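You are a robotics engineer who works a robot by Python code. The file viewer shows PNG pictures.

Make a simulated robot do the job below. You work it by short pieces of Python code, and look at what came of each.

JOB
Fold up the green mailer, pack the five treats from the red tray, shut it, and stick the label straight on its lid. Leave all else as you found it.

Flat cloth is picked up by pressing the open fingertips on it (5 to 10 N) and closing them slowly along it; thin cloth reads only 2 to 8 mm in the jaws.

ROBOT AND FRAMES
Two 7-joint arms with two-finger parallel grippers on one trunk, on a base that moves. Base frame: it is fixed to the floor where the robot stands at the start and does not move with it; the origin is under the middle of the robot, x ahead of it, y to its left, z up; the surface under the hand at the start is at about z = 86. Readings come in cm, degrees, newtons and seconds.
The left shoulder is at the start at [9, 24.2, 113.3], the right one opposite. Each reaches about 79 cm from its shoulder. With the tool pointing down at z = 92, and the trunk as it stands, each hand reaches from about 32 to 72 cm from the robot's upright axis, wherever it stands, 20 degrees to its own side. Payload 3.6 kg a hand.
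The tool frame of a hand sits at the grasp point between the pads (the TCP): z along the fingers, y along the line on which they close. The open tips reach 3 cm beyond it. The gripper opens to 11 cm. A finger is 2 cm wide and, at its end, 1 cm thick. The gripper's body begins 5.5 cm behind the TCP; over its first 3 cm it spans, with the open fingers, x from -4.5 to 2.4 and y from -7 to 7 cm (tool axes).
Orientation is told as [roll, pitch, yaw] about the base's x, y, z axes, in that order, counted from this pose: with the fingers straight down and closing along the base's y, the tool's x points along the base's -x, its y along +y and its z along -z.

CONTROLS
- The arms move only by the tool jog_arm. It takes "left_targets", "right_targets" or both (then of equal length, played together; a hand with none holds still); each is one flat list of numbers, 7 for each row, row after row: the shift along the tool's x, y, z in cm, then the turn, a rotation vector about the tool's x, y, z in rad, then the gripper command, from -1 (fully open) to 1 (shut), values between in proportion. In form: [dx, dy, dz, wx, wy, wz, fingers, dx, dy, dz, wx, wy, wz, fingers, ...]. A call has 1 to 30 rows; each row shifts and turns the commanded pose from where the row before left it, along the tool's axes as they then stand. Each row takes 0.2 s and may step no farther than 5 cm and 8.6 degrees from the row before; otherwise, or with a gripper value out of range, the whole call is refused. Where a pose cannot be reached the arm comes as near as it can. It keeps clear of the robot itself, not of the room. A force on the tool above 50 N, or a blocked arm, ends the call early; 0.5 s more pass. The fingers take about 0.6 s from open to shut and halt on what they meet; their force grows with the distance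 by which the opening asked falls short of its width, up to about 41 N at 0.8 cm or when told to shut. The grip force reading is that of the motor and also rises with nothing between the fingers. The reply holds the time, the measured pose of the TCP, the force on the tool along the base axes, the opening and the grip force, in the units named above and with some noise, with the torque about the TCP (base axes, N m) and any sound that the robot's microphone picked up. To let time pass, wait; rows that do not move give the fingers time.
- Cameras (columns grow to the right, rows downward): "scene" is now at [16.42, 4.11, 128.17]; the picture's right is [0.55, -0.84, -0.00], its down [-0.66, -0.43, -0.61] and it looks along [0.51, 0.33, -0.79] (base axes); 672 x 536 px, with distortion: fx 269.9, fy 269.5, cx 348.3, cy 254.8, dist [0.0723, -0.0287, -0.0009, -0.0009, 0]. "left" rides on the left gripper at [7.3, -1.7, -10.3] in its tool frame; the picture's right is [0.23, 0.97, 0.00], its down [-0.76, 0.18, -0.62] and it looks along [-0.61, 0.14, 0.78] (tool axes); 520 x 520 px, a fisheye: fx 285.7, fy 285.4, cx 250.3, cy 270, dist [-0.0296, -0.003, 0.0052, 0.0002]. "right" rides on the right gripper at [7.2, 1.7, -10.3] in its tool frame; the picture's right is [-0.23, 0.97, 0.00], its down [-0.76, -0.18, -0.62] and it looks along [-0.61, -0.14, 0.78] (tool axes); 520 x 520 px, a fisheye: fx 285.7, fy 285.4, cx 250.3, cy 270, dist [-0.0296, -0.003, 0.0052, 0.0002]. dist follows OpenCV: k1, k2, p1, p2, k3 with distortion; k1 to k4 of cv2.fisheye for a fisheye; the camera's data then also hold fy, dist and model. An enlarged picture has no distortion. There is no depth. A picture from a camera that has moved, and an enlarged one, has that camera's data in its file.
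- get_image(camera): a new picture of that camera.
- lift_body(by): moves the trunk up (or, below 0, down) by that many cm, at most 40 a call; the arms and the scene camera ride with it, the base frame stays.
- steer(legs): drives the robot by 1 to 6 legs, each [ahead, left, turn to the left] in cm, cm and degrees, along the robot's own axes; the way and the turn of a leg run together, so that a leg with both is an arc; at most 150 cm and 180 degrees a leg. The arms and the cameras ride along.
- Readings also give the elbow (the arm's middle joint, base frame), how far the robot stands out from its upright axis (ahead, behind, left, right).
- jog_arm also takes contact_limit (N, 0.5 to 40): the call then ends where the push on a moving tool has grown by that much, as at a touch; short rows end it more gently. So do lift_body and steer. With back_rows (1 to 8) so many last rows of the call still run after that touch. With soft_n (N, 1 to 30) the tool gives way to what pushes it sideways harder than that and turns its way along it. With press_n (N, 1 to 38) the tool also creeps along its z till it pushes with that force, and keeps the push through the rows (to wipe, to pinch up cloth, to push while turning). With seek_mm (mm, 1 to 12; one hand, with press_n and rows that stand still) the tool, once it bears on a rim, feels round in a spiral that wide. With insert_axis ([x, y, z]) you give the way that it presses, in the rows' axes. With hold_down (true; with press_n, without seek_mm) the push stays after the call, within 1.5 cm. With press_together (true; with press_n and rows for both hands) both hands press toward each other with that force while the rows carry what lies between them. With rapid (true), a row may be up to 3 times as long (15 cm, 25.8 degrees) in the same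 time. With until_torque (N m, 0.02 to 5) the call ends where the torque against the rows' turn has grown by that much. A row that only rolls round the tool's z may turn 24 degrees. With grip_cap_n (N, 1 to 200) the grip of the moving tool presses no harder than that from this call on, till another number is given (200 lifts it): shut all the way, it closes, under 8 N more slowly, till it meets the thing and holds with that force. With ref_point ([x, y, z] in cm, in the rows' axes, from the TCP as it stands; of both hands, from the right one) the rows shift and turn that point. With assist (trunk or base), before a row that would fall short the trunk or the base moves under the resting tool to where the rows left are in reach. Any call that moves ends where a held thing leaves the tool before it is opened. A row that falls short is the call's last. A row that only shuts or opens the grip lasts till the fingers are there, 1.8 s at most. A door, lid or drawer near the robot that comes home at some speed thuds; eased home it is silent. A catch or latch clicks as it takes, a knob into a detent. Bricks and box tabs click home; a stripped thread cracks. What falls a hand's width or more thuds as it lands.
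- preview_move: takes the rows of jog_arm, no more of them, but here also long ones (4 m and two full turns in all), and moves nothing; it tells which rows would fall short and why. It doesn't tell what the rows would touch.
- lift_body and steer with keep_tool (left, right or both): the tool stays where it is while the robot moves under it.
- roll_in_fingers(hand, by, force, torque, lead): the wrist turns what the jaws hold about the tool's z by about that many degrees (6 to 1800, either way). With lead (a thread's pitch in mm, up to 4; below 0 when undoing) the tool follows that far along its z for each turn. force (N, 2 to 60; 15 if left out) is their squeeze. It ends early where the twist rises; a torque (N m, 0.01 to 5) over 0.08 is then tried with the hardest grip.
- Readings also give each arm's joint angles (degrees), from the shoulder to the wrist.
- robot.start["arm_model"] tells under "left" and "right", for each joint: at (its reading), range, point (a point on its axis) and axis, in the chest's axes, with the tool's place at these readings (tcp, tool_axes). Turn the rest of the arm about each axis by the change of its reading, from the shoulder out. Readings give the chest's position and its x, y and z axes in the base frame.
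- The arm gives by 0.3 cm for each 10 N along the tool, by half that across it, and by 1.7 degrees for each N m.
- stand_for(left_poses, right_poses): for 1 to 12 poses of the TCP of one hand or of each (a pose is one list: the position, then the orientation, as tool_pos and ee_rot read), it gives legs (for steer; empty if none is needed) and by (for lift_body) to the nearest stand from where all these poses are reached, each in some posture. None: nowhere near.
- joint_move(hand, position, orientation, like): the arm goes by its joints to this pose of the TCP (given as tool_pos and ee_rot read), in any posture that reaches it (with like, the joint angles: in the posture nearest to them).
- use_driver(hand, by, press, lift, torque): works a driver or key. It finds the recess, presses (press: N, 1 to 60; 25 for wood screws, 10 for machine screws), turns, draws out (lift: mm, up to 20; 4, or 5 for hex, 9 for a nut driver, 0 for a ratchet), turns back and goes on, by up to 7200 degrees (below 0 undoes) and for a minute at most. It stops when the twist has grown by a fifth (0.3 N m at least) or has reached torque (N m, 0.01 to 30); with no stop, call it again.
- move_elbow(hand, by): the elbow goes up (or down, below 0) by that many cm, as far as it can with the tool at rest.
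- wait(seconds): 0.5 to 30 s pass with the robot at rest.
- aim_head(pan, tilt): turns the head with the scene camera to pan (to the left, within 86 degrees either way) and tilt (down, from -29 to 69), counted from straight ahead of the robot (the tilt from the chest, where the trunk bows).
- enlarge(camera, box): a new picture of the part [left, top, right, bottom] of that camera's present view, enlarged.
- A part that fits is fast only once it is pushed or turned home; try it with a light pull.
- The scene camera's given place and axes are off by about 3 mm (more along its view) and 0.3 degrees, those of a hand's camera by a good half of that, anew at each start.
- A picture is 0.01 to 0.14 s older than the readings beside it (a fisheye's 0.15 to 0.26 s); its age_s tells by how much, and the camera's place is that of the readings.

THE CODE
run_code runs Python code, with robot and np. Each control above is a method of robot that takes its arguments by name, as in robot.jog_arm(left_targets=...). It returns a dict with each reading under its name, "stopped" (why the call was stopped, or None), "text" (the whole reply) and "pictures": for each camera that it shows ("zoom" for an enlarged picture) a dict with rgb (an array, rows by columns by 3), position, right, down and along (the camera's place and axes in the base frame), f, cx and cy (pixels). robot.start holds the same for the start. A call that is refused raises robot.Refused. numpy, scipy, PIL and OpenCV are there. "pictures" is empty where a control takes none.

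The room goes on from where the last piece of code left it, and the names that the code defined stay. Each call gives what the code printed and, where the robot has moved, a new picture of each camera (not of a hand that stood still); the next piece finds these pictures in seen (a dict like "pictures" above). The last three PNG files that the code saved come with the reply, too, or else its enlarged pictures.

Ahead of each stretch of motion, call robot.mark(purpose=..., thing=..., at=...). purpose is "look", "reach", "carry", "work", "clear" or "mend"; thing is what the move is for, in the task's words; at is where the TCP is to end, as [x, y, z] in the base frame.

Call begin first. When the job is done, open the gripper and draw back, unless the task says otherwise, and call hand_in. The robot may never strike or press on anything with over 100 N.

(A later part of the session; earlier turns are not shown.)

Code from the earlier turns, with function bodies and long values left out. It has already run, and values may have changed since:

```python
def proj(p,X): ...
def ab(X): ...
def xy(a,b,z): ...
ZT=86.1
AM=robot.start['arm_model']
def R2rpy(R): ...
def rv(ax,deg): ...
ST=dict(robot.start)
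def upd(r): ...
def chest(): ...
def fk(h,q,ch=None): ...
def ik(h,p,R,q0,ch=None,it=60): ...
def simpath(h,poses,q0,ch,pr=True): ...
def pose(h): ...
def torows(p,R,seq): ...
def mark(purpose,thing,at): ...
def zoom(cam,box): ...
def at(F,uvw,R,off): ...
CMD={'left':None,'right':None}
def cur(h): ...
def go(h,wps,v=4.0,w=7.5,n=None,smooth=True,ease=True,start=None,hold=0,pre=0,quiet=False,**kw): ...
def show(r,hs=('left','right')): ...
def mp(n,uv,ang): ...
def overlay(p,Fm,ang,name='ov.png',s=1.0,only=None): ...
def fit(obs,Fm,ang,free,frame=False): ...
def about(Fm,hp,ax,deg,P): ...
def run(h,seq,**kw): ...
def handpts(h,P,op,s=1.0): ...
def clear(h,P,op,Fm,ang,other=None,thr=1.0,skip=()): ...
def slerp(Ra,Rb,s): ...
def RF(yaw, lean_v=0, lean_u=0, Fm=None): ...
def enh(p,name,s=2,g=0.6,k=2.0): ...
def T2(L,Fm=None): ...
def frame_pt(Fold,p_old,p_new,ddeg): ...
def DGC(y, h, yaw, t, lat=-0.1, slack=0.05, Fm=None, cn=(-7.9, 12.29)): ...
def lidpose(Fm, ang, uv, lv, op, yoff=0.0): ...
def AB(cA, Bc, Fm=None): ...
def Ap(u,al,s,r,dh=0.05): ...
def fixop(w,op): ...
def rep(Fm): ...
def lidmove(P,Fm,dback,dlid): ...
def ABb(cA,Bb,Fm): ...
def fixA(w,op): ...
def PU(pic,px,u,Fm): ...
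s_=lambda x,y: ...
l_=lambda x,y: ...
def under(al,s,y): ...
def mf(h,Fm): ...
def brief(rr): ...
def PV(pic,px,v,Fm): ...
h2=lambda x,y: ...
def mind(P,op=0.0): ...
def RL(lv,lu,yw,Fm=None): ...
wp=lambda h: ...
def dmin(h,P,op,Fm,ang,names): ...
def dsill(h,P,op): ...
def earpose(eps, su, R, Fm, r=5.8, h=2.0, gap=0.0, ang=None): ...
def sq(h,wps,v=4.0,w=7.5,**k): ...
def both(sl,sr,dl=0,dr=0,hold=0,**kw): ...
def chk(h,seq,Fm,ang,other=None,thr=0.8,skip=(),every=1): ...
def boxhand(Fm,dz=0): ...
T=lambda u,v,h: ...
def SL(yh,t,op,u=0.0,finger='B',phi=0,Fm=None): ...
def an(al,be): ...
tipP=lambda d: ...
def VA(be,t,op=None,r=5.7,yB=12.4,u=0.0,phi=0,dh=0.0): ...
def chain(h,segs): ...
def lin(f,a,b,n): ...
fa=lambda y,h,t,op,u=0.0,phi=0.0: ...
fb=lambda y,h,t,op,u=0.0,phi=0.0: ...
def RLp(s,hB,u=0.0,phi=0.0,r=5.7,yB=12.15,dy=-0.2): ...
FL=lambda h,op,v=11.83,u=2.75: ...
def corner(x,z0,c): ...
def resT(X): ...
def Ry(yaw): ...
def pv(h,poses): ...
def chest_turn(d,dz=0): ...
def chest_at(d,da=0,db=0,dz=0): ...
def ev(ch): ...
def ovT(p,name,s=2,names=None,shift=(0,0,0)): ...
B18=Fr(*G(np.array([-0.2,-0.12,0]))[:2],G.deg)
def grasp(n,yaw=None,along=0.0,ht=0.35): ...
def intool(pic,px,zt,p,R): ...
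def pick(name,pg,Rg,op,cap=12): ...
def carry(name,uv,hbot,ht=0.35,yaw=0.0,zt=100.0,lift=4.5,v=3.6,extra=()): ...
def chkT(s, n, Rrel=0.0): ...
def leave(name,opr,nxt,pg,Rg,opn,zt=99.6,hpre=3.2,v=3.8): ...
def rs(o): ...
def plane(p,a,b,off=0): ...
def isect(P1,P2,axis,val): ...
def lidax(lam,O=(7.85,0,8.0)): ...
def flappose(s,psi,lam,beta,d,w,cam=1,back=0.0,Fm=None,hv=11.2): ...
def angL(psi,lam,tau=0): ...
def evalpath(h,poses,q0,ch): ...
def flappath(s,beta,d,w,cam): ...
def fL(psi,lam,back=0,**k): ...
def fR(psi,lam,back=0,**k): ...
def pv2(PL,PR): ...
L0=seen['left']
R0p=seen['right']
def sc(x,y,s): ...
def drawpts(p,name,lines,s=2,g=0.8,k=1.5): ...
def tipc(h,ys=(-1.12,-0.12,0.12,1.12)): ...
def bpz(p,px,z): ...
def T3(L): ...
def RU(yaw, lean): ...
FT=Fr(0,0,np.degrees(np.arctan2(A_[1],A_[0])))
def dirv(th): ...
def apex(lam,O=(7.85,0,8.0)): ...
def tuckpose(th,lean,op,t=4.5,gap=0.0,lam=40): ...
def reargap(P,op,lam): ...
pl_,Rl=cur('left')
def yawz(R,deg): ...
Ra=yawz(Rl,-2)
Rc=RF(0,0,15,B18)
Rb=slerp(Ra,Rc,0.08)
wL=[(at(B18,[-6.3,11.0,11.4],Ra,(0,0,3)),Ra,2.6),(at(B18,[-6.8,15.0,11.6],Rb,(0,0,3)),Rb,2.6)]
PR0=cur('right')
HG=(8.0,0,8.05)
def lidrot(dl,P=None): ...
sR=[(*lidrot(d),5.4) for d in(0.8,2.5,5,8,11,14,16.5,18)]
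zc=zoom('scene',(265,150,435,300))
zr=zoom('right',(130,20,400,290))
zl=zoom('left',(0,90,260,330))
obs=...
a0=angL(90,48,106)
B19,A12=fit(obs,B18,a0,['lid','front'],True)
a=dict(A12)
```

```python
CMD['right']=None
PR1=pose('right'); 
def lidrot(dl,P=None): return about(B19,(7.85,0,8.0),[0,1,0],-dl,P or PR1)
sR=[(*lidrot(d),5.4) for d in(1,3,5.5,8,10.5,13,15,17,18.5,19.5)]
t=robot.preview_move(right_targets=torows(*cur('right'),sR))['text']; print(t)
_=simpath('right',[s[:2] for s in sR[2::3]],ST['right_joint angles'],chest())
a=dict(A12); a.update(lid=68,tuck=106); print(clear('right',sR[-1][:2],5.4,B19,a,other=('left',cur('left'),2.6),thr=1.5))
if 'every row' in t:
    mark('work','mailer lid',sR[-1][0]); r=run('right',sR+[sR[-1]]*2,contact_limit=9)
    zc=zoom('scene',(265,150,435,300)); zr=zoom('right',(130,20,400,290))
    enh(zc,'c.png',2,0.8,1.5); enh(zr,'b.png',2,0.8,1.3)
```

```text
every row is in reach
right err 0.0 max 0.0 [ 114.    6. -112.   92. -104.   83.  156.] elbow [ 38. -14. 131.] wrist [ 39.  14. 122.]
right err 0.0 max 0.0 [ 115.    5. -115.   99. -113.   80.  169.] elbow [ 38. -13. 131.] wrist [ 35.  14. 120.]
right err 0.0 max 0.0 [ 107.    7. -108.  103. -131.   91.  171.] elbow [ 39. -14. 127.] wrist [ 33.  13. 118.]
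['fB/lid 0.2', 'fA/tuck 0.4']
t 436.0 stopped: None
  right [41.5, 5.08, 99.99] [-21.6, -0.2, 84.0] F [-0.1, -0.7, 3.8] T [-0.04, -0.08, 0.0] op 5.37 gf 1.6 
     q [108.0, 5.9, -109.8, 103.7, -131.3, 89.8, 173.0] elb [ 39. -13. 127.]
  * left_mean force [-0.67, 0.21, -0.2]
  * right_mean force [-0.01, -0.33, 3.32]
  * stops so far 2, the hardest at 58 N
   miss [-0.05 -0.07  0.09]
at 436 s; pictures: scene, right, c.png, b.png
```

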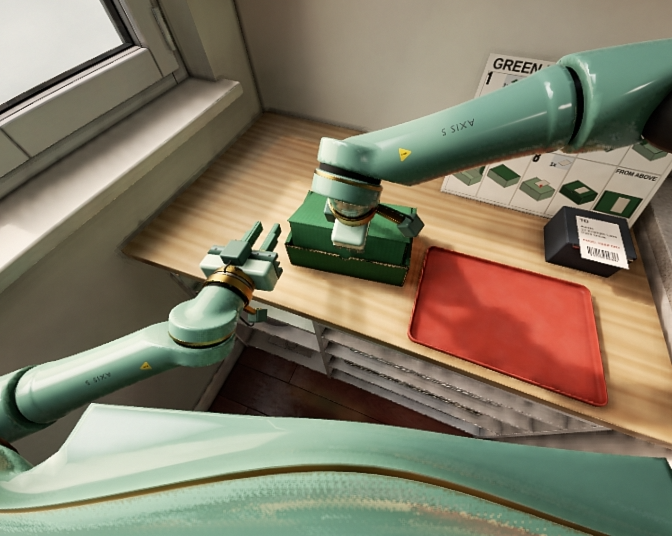

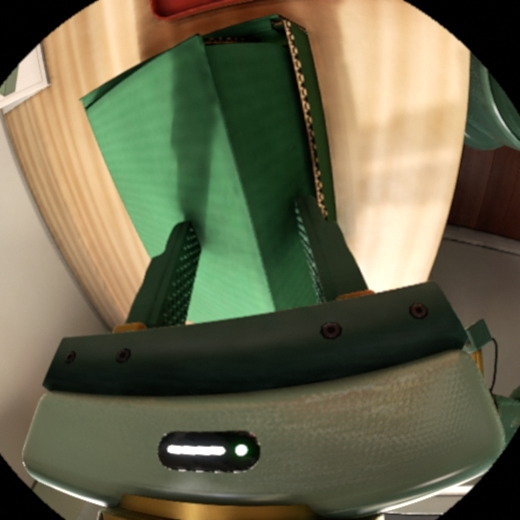

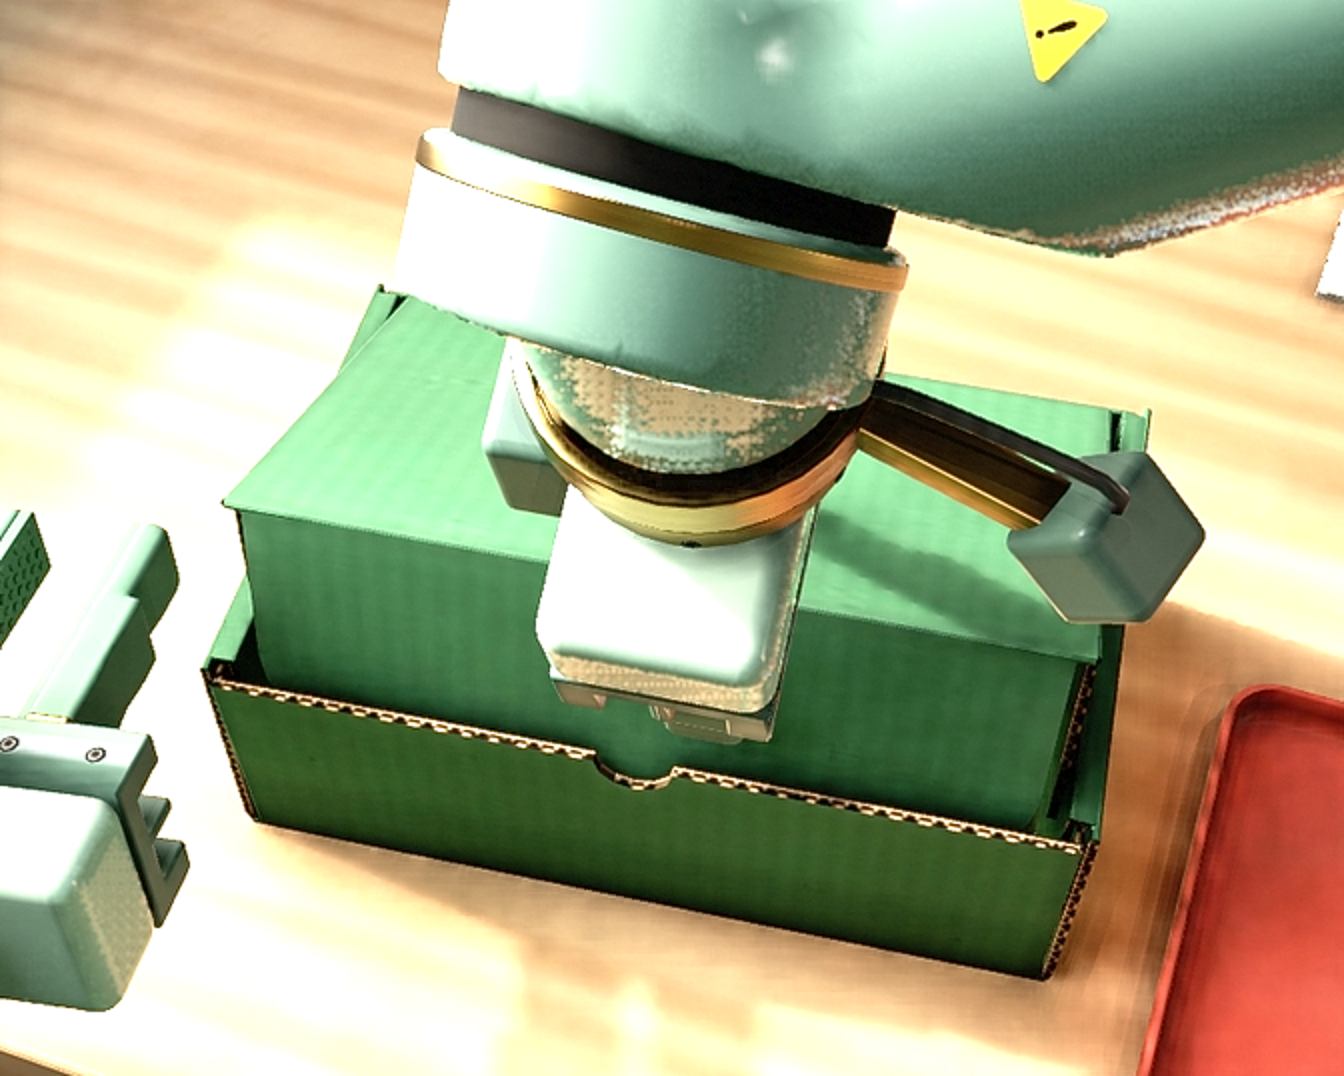

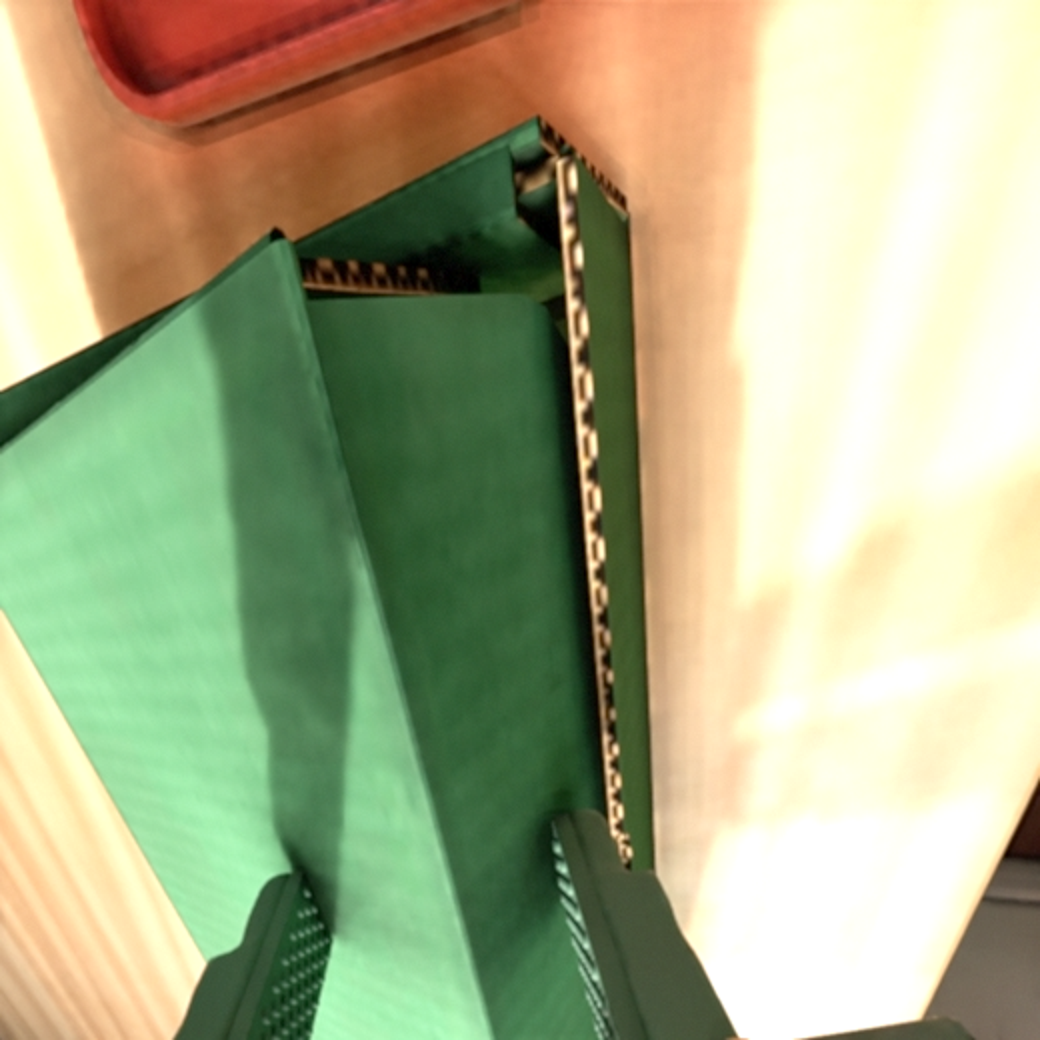

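```python
obs=[(zc,'front',(-15.6,11.95),h2(213,675)),(zc,'front',(-15.6,-11.95),h2(1085,848)),(zc,'front',(-7.9,-11.95),h2(1045,977)),(zc,'front',(-7.9,11.95),h2(258,820)),
     (zc,'lid',(31,11.2),h2(225,503)),(zc,'lid',(31,-11.05),h2(1098,657)),(zc,'back',(15.7,11.95),h2(383,289)),(zr,'lid',(31,-11.05),h2(278,234)),(zr,'front',(-15.6,-11.95),h2(566,160))]
a0=dict(A12); a0.update(lid=68,tuck=106); B20,A13=fit(obs,B19,a0,['lid','front'],True)
p,R=pose('right'); rt=B20.inv(p+R@np.array([0,-2.7-0.1,3.0])); print('rear tip',rt, 'lean',np.degrees(np.arcsin((B20.R.T@R)[0,2])))
rel=rt-[7.85,0,8]; print('d,n',rel@dirv(A13['lid']),rel@dirv(A13['lid']-90))
def closepose(dl,lean,op):
    X=np.array([7.85,0,8])+rv([0,1,0],-dl)@rel; Rn=RF(90,0,lean,B20); X=X+[0,0,0.7*max(0,np.sin(np.radians(90-A13['lid']-dl-lean)))*0]
    return at(B20,X,Rn,(0,-op/2-0.1,3.0)),Rn,op
D=91.0-A13['lid']
sR=[closepose(D*f,21.6-29*g,op) for f,g,op in[(0.04,0.06,5.7),(0.12,0.18,6.0),(0.23,0.33,6.3),(0.35,0.48,6.3),(0.48,0.62,6.3),(0.6,0.74,6.3),(0.72,0.85,6.3),(0.82,0.93,6.3),(0.9,0.98,6.3),(0.96,1,6.3),(1,1,6.3)]]
print([np.round(B20.inv(s[0]+s[1]@np.array([0,s[2]/2+1,3]))[[0,2]],1).tolist() for s in sR])
print(robot.preview_move(right_targets=torows(p,R,sR))['text'])
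```

```text
fit {'lid': np.float64(68.9), 'front': np.float64(87.5)} [47.86  6.34 86.1 ] -5.92 res [0.21 0.05 0.19 0.23 0.01 0.05 0.25 0.31 0.21]
rear tip [-2.49 -1.91 12.13] lean 21.600261612019274
d,n 11.135551272671767 0.12720493326907426
[[-8.9, 9.7], [-9.5, 9.6], [-10.1, 9.7], [-10.3, 9.7], [-10.5, 9.7], [-10.6, 9.6], [-10.6, 9.5], [-10.6, 9.4], [-10.6, 9.2], [-10.6, 9.1], [-10.6, 8.9]]
every row is in reach
at 436 s; pictures: scene
```

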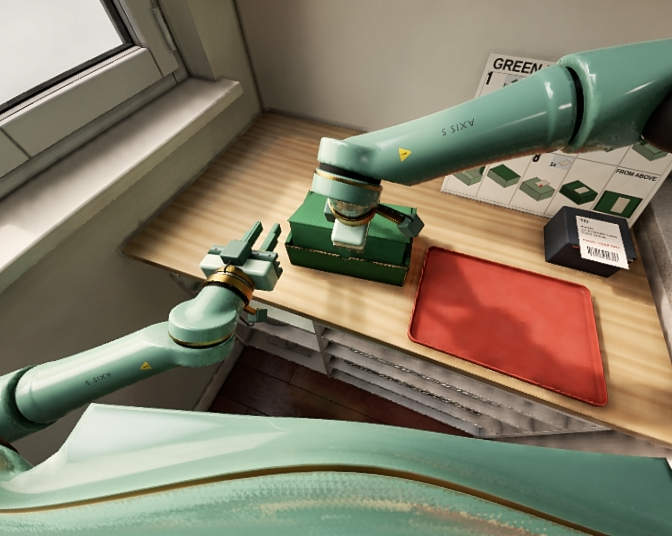

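```python
D=90.5-A13['lid']
sR=[closepose(D*f,21.6-29*g,5.8) for f,g in[(0.04,0.06),(0.12,0.18),(0.23,0.33),(0.35,0.48),(0.48,0.62),(0.6,0.74),(0.72,0.85),(0.82,0.93),(0.9,0.98),(0.96,1),(1,1)]]
CMD['right']=None
mark('work','mailer lid',sR[-1][0]); r=run('right',sR+[sR[-1]]*3,contact_limit=14)
zc=zoom('scene',(265,150,435,300)); zr=zoom('right',(130,0,400,290)); zl=zoom('left',(0,0,300,300))
enh(zc,'c.png',2,0.8,1.5); enh(zr,'b.png',2,0.8,1.3); enh(zl,'a.png',2,0.6,2)
```

```text
t 439.0 stopped: None
  right [41.88, 5.08, 97.42] [7.4, -0.1, 84.3] F [0.9, 0.2, 3.6] T [-0.02, -0.14, 0.02] op 5.76 gf 0.2 
     q [98.8, 7.0, -103.8, 82.7, -106.4, 93.0, 143.6] elb [ 39. -14. 122.]
  * left_mean force [-0.26, -0.29, -0.04]
  * right_mean force [0.19, 0.42, 3.3]
  * stops so far 2, the hardest at 58 N
   miss [ 0.06  0.03 -0.07]
at 439 s; pictures: scene, right, c.png, b.png, a.png
```

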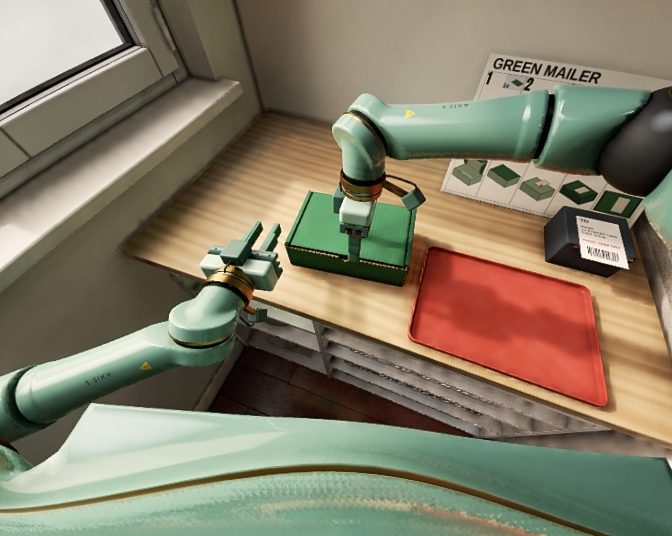

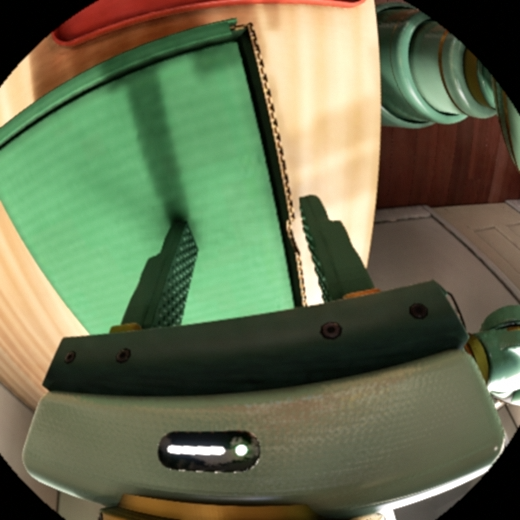

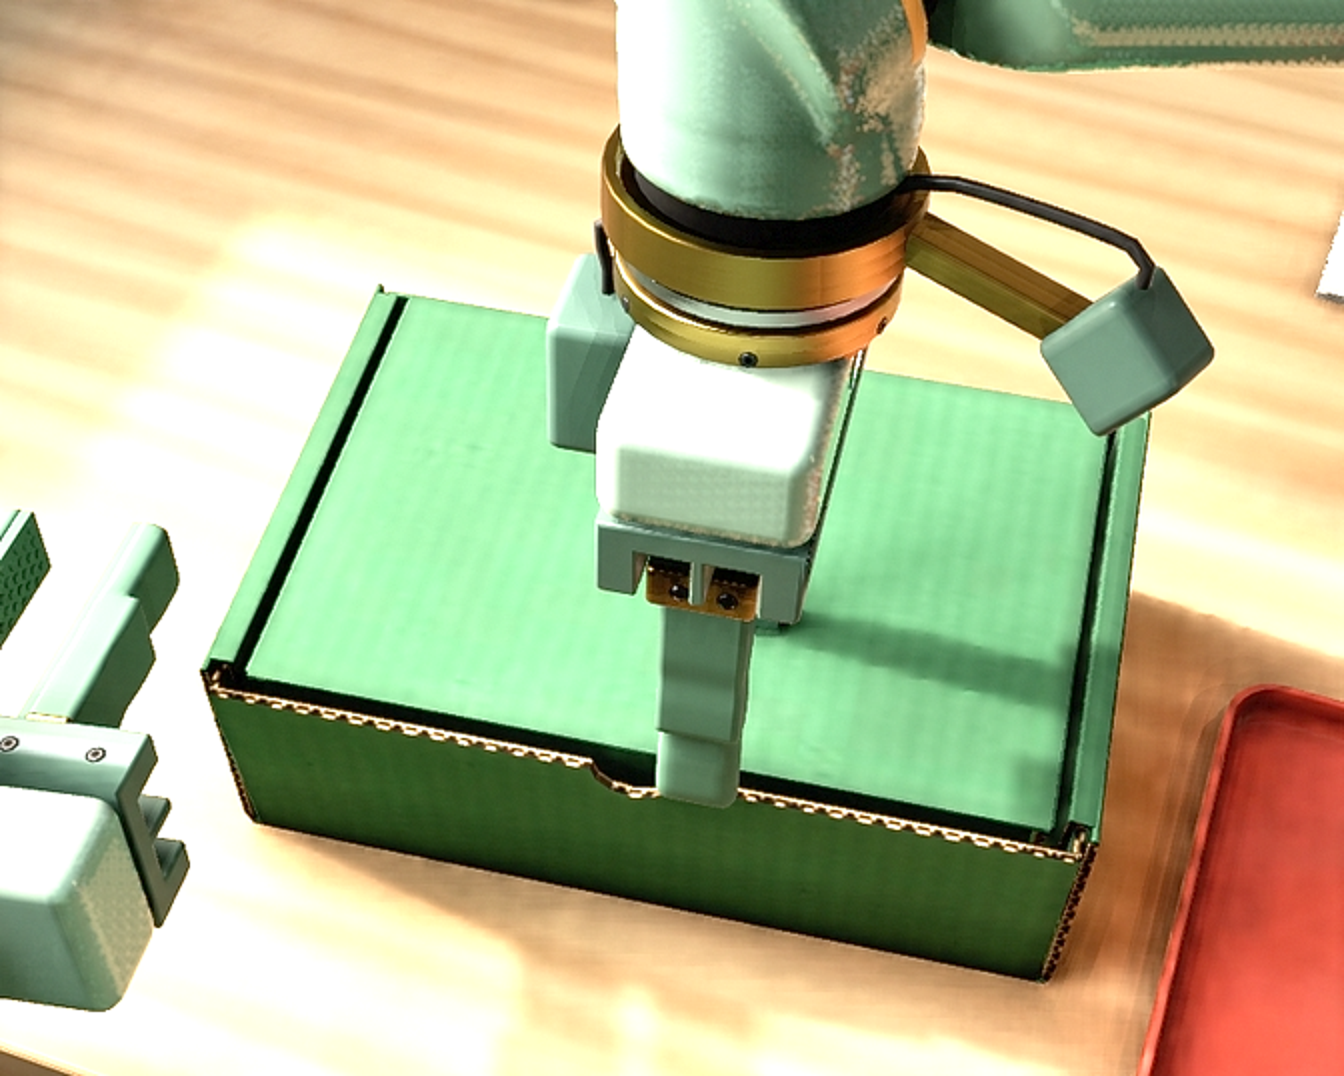

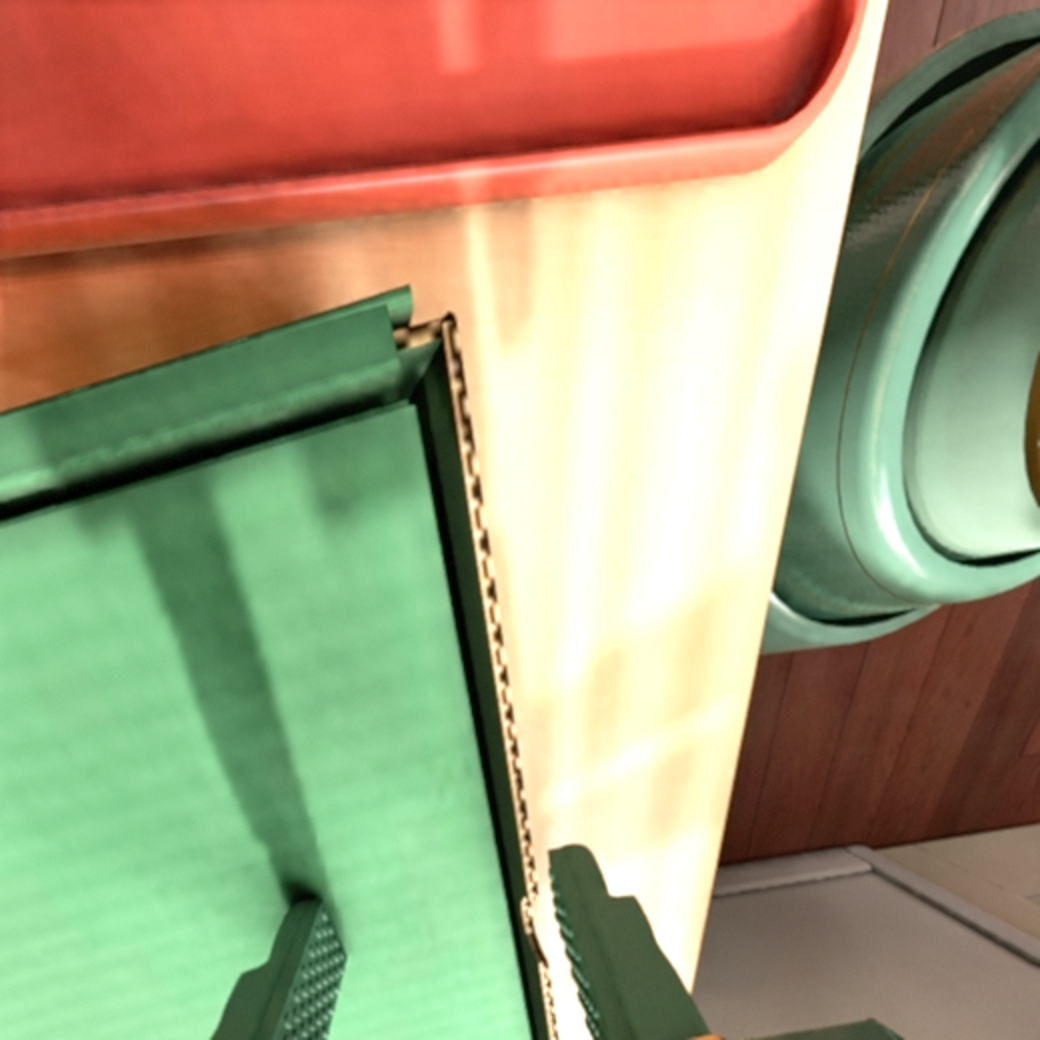

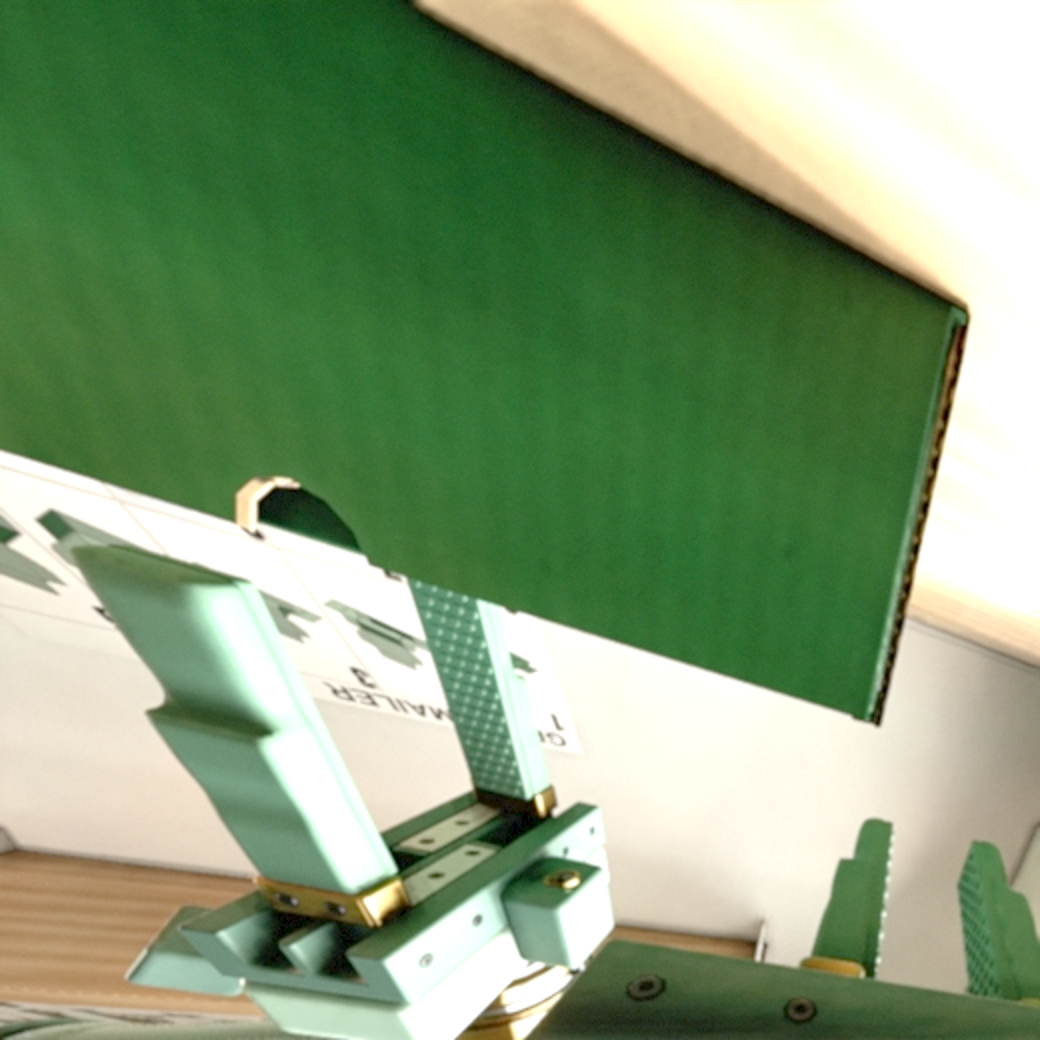

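```python
def labelpath(yaw,pitch=20):
    Rg=RF(yaw,0,90-pitch,FT); Rp=RF(yaw,0,90-pitch,B20)
    g=xy(54.6,-30.0,93.3)
    return [(g-Rg[:,2]*10,Rg),(g-Rg[:,2]*3,Rg),(g-Rg[:,2]*3+[0,0,7],Rg),(xy(46,-8,103),slerp(Rg,Rp,0.5)),(at(B20,[-3.5,0,14],Rp,(0,0,3)),Rp),(at(B20,[-3.5,0,9.8],RF(yaw,0,82,B20),(0,0,3)),RF(yaw,0,82,B20)),(at(B20,[-9,0,9.8],RF(yaw,0,82,B20),(0,0,3)),RF(yaw,0,82,B20))]
rs=np.random.RandomState(1); rg=np.array(AM['right']['range'])
for da in(0,-10):
  ch=chest_at(0,da,0,0)
  for yaw in(90,-90):
    P=labelpath(yaw); res=[]
    for k in range(14):
        q0=rs.uniform(rg[:,0]*0.8,rg[:,1]*0.8) if k>3 else np.array([[40,40,-50,110,0,-30,0],[60,60,-70,110,30,-30,90],[60,60,-70,110,30,-30,-90],[90,60,-90,110,-100,30,150]][k],float)
        q,e,_=ik('right',*P[0],q0,ch,it=150)
        if e>0.1: continue
        em,mm,el,qs=evalpath('right',P,q,ch)
        if em<0.5: res.append((mm,q,qs,el))
    res.sort(key=lambda x:-x[0])
    print('da',da,'yaw',yaw,len(res))
    for mm,q,qs,el in res[:4]: print('   margin %.0f'%mm,np.round(qs[1]),np.round(qs[5]),'elb',np.round(el[0]),np.round(el[-1]))
```

```text
da 0 yaw 90 7
   margin 3 [  70.   84. -108.  122.  -10.  -67.   48.] [  61.    1. -103.  100.   31. -146.   67.] elb [ 17. -51. 121.] [ 29. -12.  99.]
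   margin 3 [-18.  49.   5. 122.   1. -47. -15.] [ 23.  -2. -67. 100. -34. -98.  10.] elb [  3. -46. 104.] [ 14. -15.  92.]
   margin 3 [ 55.  84. -93. 122. -10. -66.  46.] [  55.    2.  -97.  100.   19. -139.   56.] elb [ 18. -51. 121.] [ 27. -13.  98.]
   margin 3 [  0.  80. -33. 122. -10. -61.  35.] [  33.    1.  -76.  100.  -20. -111.   22.] elb [ 19. -50. 122.] [ 19. -15.  93.]
da 0 yaw -90 7
   margin 3 [  55.   84.  -93.  122.  -10.  -66. -134.] [  55.    2.  -97.  100.   19. -139. -124.] elb [ 18. -51. 121.] [ 27. -13.  98.]
   margin 3 [  49.   84.  -86.  122.  -10.  -66. -135.] [  52.    3.  -95.  100.   14. -136. -129.] elb [ 18. -51. 121.] [ 26. -13.  97.]
   margin 3 [  35.   84.  -71.  122.  -10.  -65. -137.] [  46.    3.  -89.  100.    2. -128. -139.] elb [ 18. -51. 121.] [ 24. -14.  96.]
   margin 3 [ 44.  84. -81. 122. 135.  65.   9.] [ 55.   2. -98. 100.  93. 140. -50.] elb [ 18. -51. 121.] [ 27. -13.  98.]
da -10 yaw 90 7
   margin 22 [ 65.  74. -93. 102.  -5. -52.  37.] [  65.    6.  -97.   89.   16. -117.   49.] elb [ 12. -49. 118.] [ 22. -15. 102.]
   margin 22 [ 20.  66. -36. 102.  -1. -46.   9.] [ 43.   4. -71.  89. -15. -98.  21.] elb [  9. -49. 114.] [ 14. -16.  95.]
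   margin 22 [ 31.  70. -50. 102.  -3. -48.  19.] [  48.    5.  -77.   89.   -8. -103.   27.] elb [ 10. -49. 116.] [ 16. -16.  97.]
   margin 19 [ 10.  57. -18. 102.   4. -44.  -9.] [ 37.   1. -64.  89. -24. -91.  13.] elb [  5. -47. 107.] [ 11. -15.  94.]
da -10 yaw -90 11
   margin 16 [  65.   74.  -93.  102.   -5.  -52. -143.] [  65.    6.  -97.   90.   16. -117. -131.] elb [ 12. -49. 118.] [ 22. -15. 102.]
   margin 13 [  58.   74.  -84.  102.   -5.  -51. -147.] [  61.    6.  -92.   90.   10. -114. -136.] elb [ 11. -49. 118.] [ 21. -15. 101.]
   margin 4 [  35.   71.  -55.  102.   -3.  -48. -158.] [  49.    5.  -79.   90.   -6. -105. -151.] elb [ 10. -49. 117.] [ 17. -16.  97.]
   margin 1 [ 18.   3.  32. 102.  35. -55.  81.] [ 18. -14. -40.  90. -52. -64. 169.] elb [  3. -21.  91.] [  0. -11.  92.]
at 439 s; pictures: none, as the robot has not moved
```

```python
p,R=cur('right')
mark('work','mailer lid',p+[0,0,-0.4])
r=run('right',[(p+[0,0,-0.15],R),(p+[0,0,-0.3],R),(p+[0,0,-0.45],R)]+[(p+[0,0,-0.45],R)]*2,contact_limit=7)
p,R=cur('right')
Ru=RF(90,0,8,B20); pu=B20(np.array([-4.5,-7,20.]))
mark('clear','mailer lid',pu)
r=go('right',[(p+[0,0,2.5],R,5.5),(pu,Ru,2.6)],v=3.5)
zc=zoom('scene',(265,150,435,300)); enh(zc,'c.png',2,0.8,1.5)
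```

```text
t 440.2 stopped: None
  right [41.95, 5.06, 97.28] [7.1, -0.1, 84.2] F [0.6, -0.5, 8.7] T [-0.05, -0.31, 0.01] op 5.77 gf 0.0 
     q [98.6, 6.9, -103.9, 82.7, -106.7, 92.6, 143.9] elb [ 39. -14. 123.]
  * left_mean force [0.16, 0.09, -0.01]
  * right_mean force [0.42, -0.66, 8.97]
  * stops so far 2, the hardest at 58 N
   miss [0.13 0.01 0.24]
t 441.9 stopped: None
  right [42.63, -0.2, 105.88] [-8.0, 0.0, 84.0] F [-0.7, -0.4, -0.1] T [-0.02, 0.01, 0.02] op 3.65 gf 0.4 
     q [112.0, 17.7, -103.2, 101.8, -113.9, 94.6, 152.6] elb [ 39. -20. 129.]
  * stops so far 2, the hardest at 58 N
   rows 6 miss [-0.04 -0.04 -0.22] 0.1 deg
at 442 s; pictures: scene, right, c.png
```

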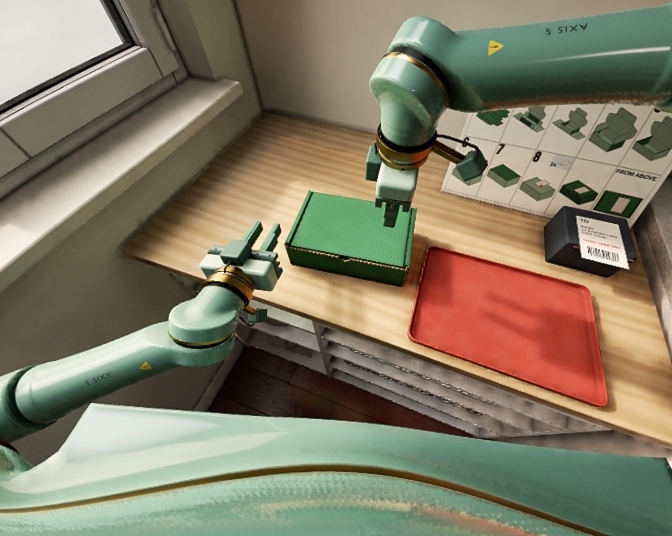

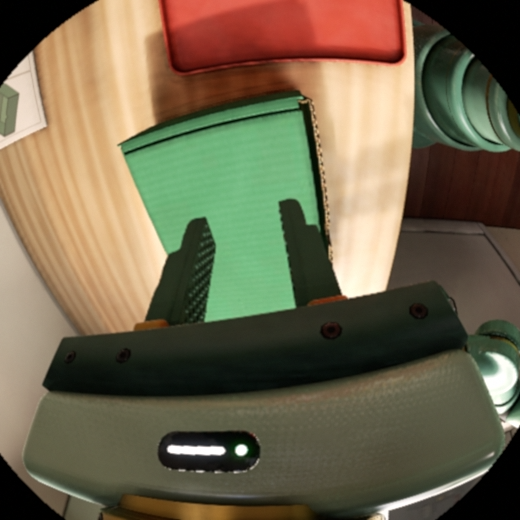

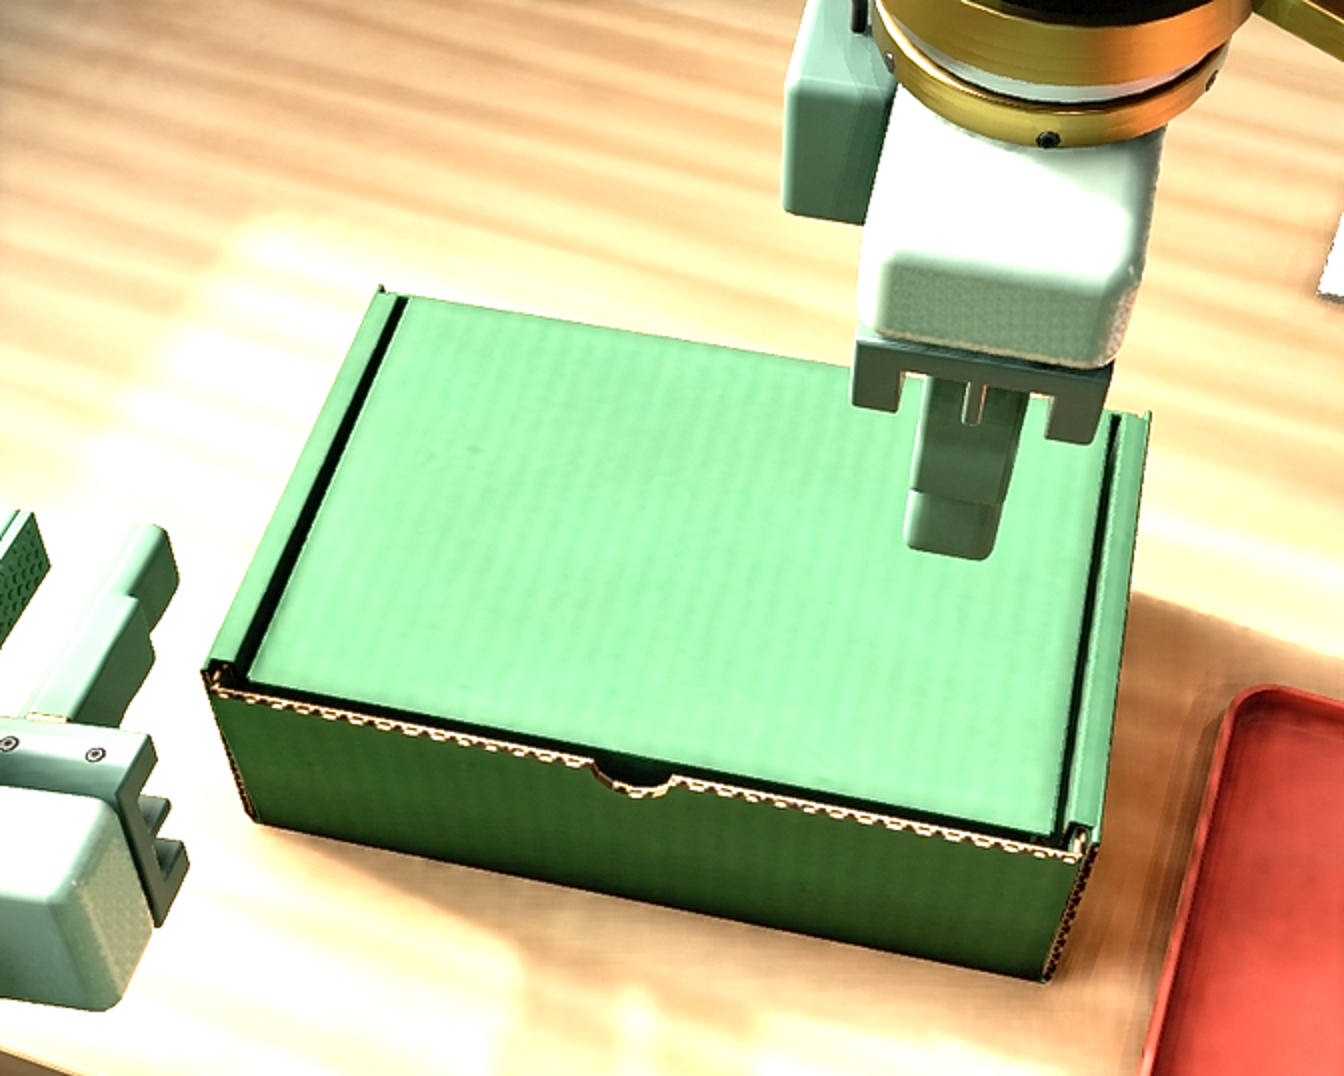

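```python
ZC1=zc
obs=[(zc,'front',(-15.6,11.95),h2(212,686)),(zc,'front',(-15.6,-11.95),h2(1084,859)),(zc,'front',(-7.9,-11.95),h2(1045,980)),(zc,'front',(-7.9,11.95),h2(258,822)),
     (zc,'lid',(31,11.2),h2(249,679)),(zc,'lid',(31,-11.05),h2(1050,834)),(zc,'lid',(15.7,11.2),h2(408,297)),(zc,'lid',(15.7,-11.05),h2(1112,415))]
a0=dict(A13); a0.update(lid=91,tuck=90); B21,A14=fit(obs,B20,a0,['lid','front'],True)
for q in[(249,679),(1050,834),(1112,415),(408,297)]: print(np.round(B21.inv(bpz(zc,h2(*q),ZT+8.0)),2))
ch=(chest()[0]-10*np.array([np.cos(np.radians(2.2)),np.sin(np.radians(2.2)),0]),chest()[1])
q0=np.array(ST['right_joint angles'])
for yaw,like in((90,[65,74,-93,102,-5,-52,37]),(-90,[65,74,-93,102,-5,-52,-143])):
    Rg=RF(yaw,0,62,FT); Pg=xy(43.5,-30,99.5)
    q1,e,_=ik('right',Pg,Rg,like,ch,it=200); print(np.round(q1),e)
    for s in np.linspace(0,1,7):
        P,Rr_,pts,_=fk('right',q0+(q1-q0)*s,ch); print('  ',np.round(ab(P),1),np.round(FT.R.T@Rr_[:,2],2),'low',np.round(handpts('right',(P,Rr_),3)[:,2].min(),1),'elb',np.round(ab(pts[3])))
```

```text
fit {'lid': np.float64(92.1), 'front': np.float64(86.9)} [47.75  6.37 86.1 ] -6.0 res [0.06 0.06 0.24 0.2  0.05 0.03 0.15 0.17]
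[-7.87 10.97  8.  ]
[ -7.9  -11.01   8.  ]
[  7.64 -11.1    8.  ]
[ 7.76 11.31  8.  ]
[ 70.  85. -92. 128.  18. -66.  25.] 0.0008067512470330134
   [ 32.    6.5 106. ] [ 0.14  0.02 -0.99] low 102.6 elb [ 30. -22. 130.]
   [ 28.9   7.7 104.3] [-0.18  0.39 -0.9 ] low 101.2 elb [ 30. -28. 126.]
   [ 28.9   8.3 106.5] [-0.25  0.76 -0.6 ] low 103.3 elb [ 29. -34. 122.]
   [ 33.9   5.7 109. ] [ 0.    0.96 -0.29] low 102.1 elb [ 26. -40. 120.]
   [ 41.1  -2.  108.6] [ 0.45  0.88 -0.16] low 100.7 elb [ 22. -45. 118.]
   [ 45.5 -14.8 104.5] [ 0.81  0.52 -0.26] low 98.9 elb [ 17. -49. 118.]
   [ 43.5 -30.   99.5] [ 0.88  0.   -0.47] low 95.9 elb [ 12. -52. 120.]
[  70.   85.  -92.  128.   18.  -66. -155.] 0.0008048042578402309
   [ 32.    6.5 106. ] [ 0.14  0.02 -0.99] low 102.6 elb [ 30. -22. 130.]
   [ 28.9   7.7 104.4] [-0.18  0.39 -0.9 ] low 100.7 elb [ 30. -28. 126.]
   [ 29.    8.3 106.5] [-0.25  0.76 -0.6 ] low 102.5 elb [ 29. -34. 122.]
   [ 33.9   5.7 109. ] [ 0.    0.96 -0.29] low 103.7 elb [ 26. -40. 120.]
   [ 41.1  -2.  108.6] [ 0.45  0.88 -0.16] low 104.5 elb [ 22. -45. 118.]
   [ 45.5 -14.8 104.5] [ 0.81  0.52 -0.26] low 100.6 elb [ 17. -49. 118.]
   [ 43.5 -30.   99.5] [ 0.88  0.   -0.47] low 95.9 elb [ 12. -52. 120.]
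at 442 s; pictures: none, as the robot has not moved
```

```python
pts=[xy(a,b,z) for a,b,z in[(12,-58,120),(20,-55,118),(12,-58,110),(30,-45,105),(26,-45,86),(26,-45,95)]]
for nm,pc in(('a.png',L0),('b.png',R0p)):
    print(np.round(proj(pc,np.array(pts))))
drawpts(L0,'a.png',[pts],2.5,0.6,2)
ps=robot.get_image(camera='scene')['pictures']['scene']; print(np.round(proj(ps,np.array(pts))))
print(ST['text'][-900:])
```

```text
[[ 83. 290.]
 [101. 289.]
 [ 88. 265.]
 [128. 258.]
 [129. 202.]
 [123. 227.]]
[[ 61. 567.]
 [ 88. 571.]
 [ 80. 536.]
 [136. 518.]
 [152. 448.]
 [137. 476.]]
[[5771. 2532.]
 [2002.  789.]
 [1756.  980.]
 [ 859.  409.]
 [ 703.  459.]
 [ 756.  450.]]
ot: [-22.0, -80.5, 18.2]
left_force: [0.1, 0.2, -0.6]
left_wrist_torque: [0.01, 0.03, 0.02]
left_opening: 2.6
left_grip_force: 0.1
left_joint angles: [11.9, 48.9, -49.7, 135.9, -22.7, -69.4, 99.7]
left_elbow: [4.99, 48.32, 100.12]
right_tool_pos: [42.63, -0.2, 105.88]
right_ee_rot: [-8.0, 0.0, 84.0]
right_force: [-0.7, -0.4, -0.1]
right_wrist_torque: [-0.02, 0.01, 0.02]
right_opening: 3.65
right_grip_force: 0.4
right_joint angles: [112.0, 17.7, -103.2, 101.8, -113.9, 94.6, 152.6]
right_elbow: [34.07, -27.9, 129.35]
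right joints allow a turn about the tool's z of: [50.0, -320.0]
trunk travel left (down, up): [-33.7, 42.6]
robot x, y, heading: [-2.92, 1.67, 2.2]
stands out: [50.8, 29.5, 53.7, 36.9]
chest position: [1.1, 1.81, 122.38]
chest axes: [[0.9924, 0.0389, -0.1167], [-0.0392, 0.9992, -0.0002], [0.1166, 0.0048, 0.9932]]
head pan, tilt: [4.9, 54.9]
stops so far: 2, the hardest at 58 N
at 442 s; pictures: a.png
```

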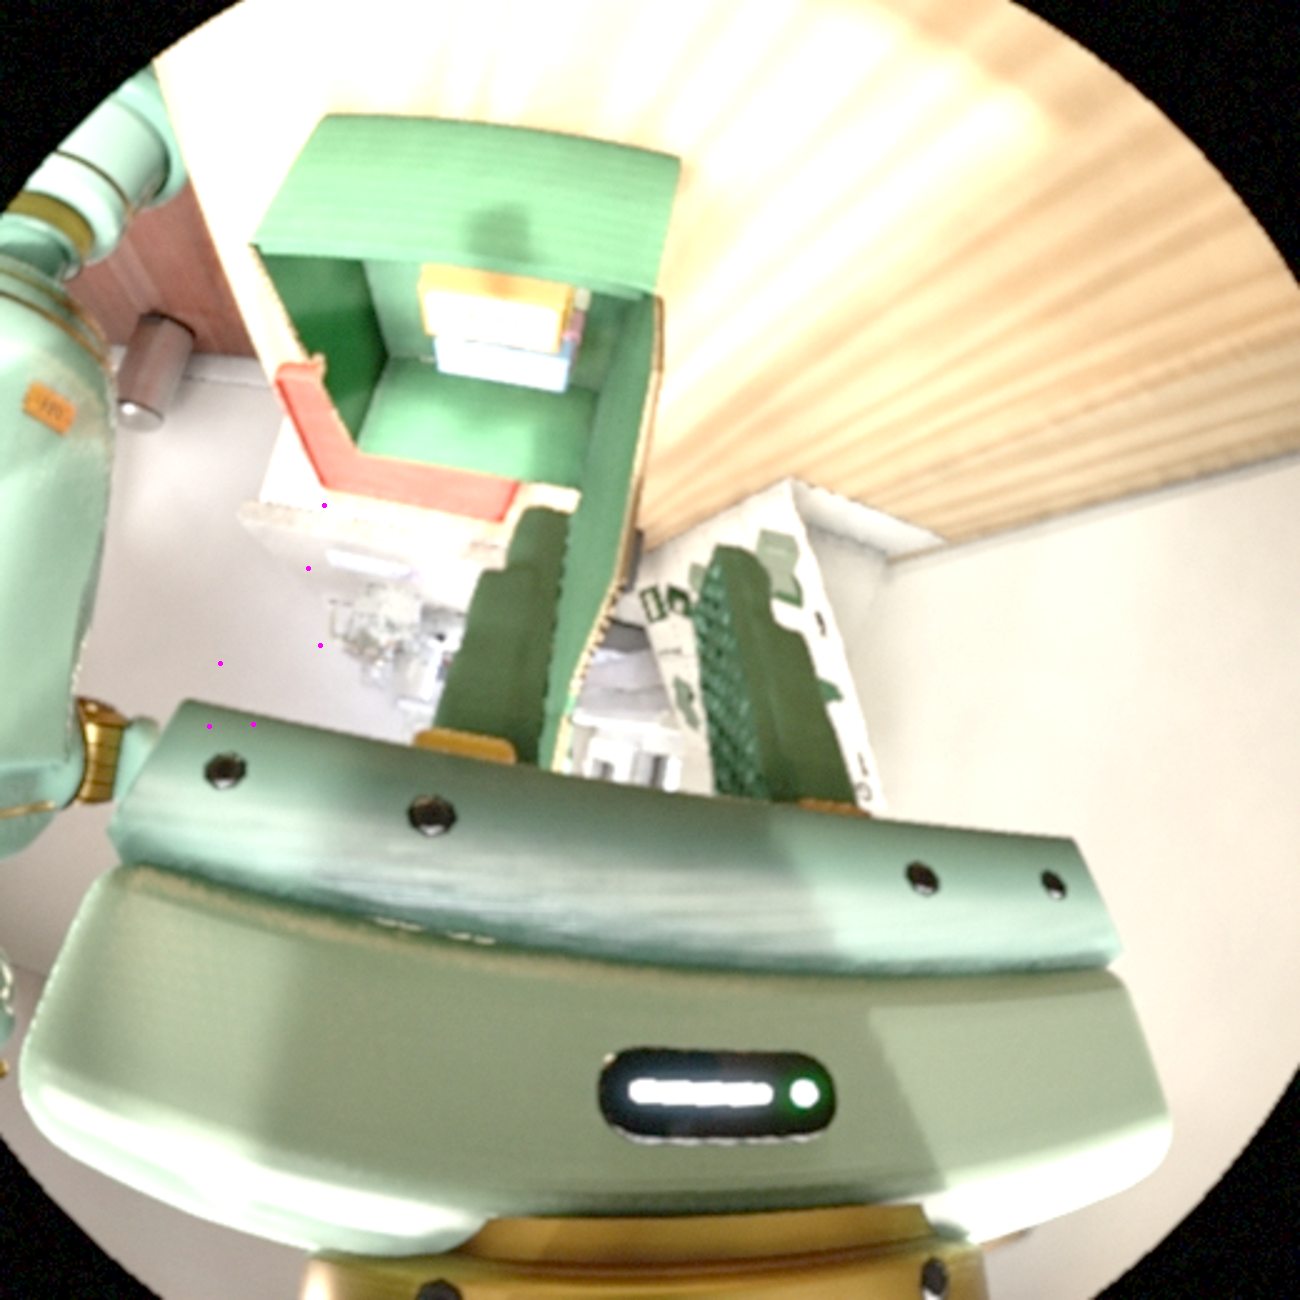

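```python
Rg=RF(90,0,65,FT); Pg=xy(44.0,-30,98.5)
mark('reach','label',Pg)
r=upd(robot.steer(legs=[[-10,0,0]])); CMD['left']=CMD['right']=None; show(r); print(r['robot x, y, heading'])
q1,e,_=ik('right',Pg,Rg,[65,74,-93,102,-5,-52,37],chest(),it=200); print(np.round(q1),e)
if not r['stopped'] and e<0.1:
    r=upd(robot.joint_move(hand='right',position=[float(x) for x in Pg],orientation=[float(x) for x in R2rpy(Rg)],like=[float(x) for x in q1])); CMD['right']=None; show(r)
```

```text
t 444.3 stopped: None
  left [29.23, 22.07, 98.1] [-22.1, -80.6, 18.4] F [0.4, 0.1, 0.0] T [0.02, -0.01, 0.01] op 2.6 gf 0.0 
     q [11.9, 48.9, -49.7, 135.9, -22.7, -69.5, 99.7] elb [-15.  46. 100.]
  right [32.85, -0.49, 105.8] [-7.8, 0.0, 84.1] F [0.3, 0.0, -0.7] T [0.01, -0.02, 0.05] op 2.77 gf 0.1 
     q [111.9, 17.7, -103.2, 101.6, -113.7, 94.7, 152.4] elb [ 29. -22. 130.]
  * stops so far 2, the hardest at 58 N
[-13.1, 1.37, 2.4]
[ 67.  85. -93. 127.  10. -66.  30.] 0.00022833756465291826
t 448.1 stopped: None
  left [29.22, 22.06, 98.11] [-21.9, -80.5, 18.4] F [-0.4, 0.2, 0.7] T [-0.02, -0.04, 0.01] op 2.6 gf 0.1 
     q [11.9, 48.9, -49.7, 135.8, -22.7, -69.4, 99.7] elb [-15.  46. 100.]
  right [36.3, -38.95, 98.51] [-64.9, 0.1, 77.4] F [0.0, -0.3, 0.0] T [0.0, -0.06, 0.01] op 2.62 gf 0.0 
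     q [68.9, 84.5, -94.7, 126.5, 10.3, -65.7, 30.5] elb [ 12. -52. 119.]
  * stops so far 2, the hardest at 58 N
at 448 s; pictures: scene, right, left
```

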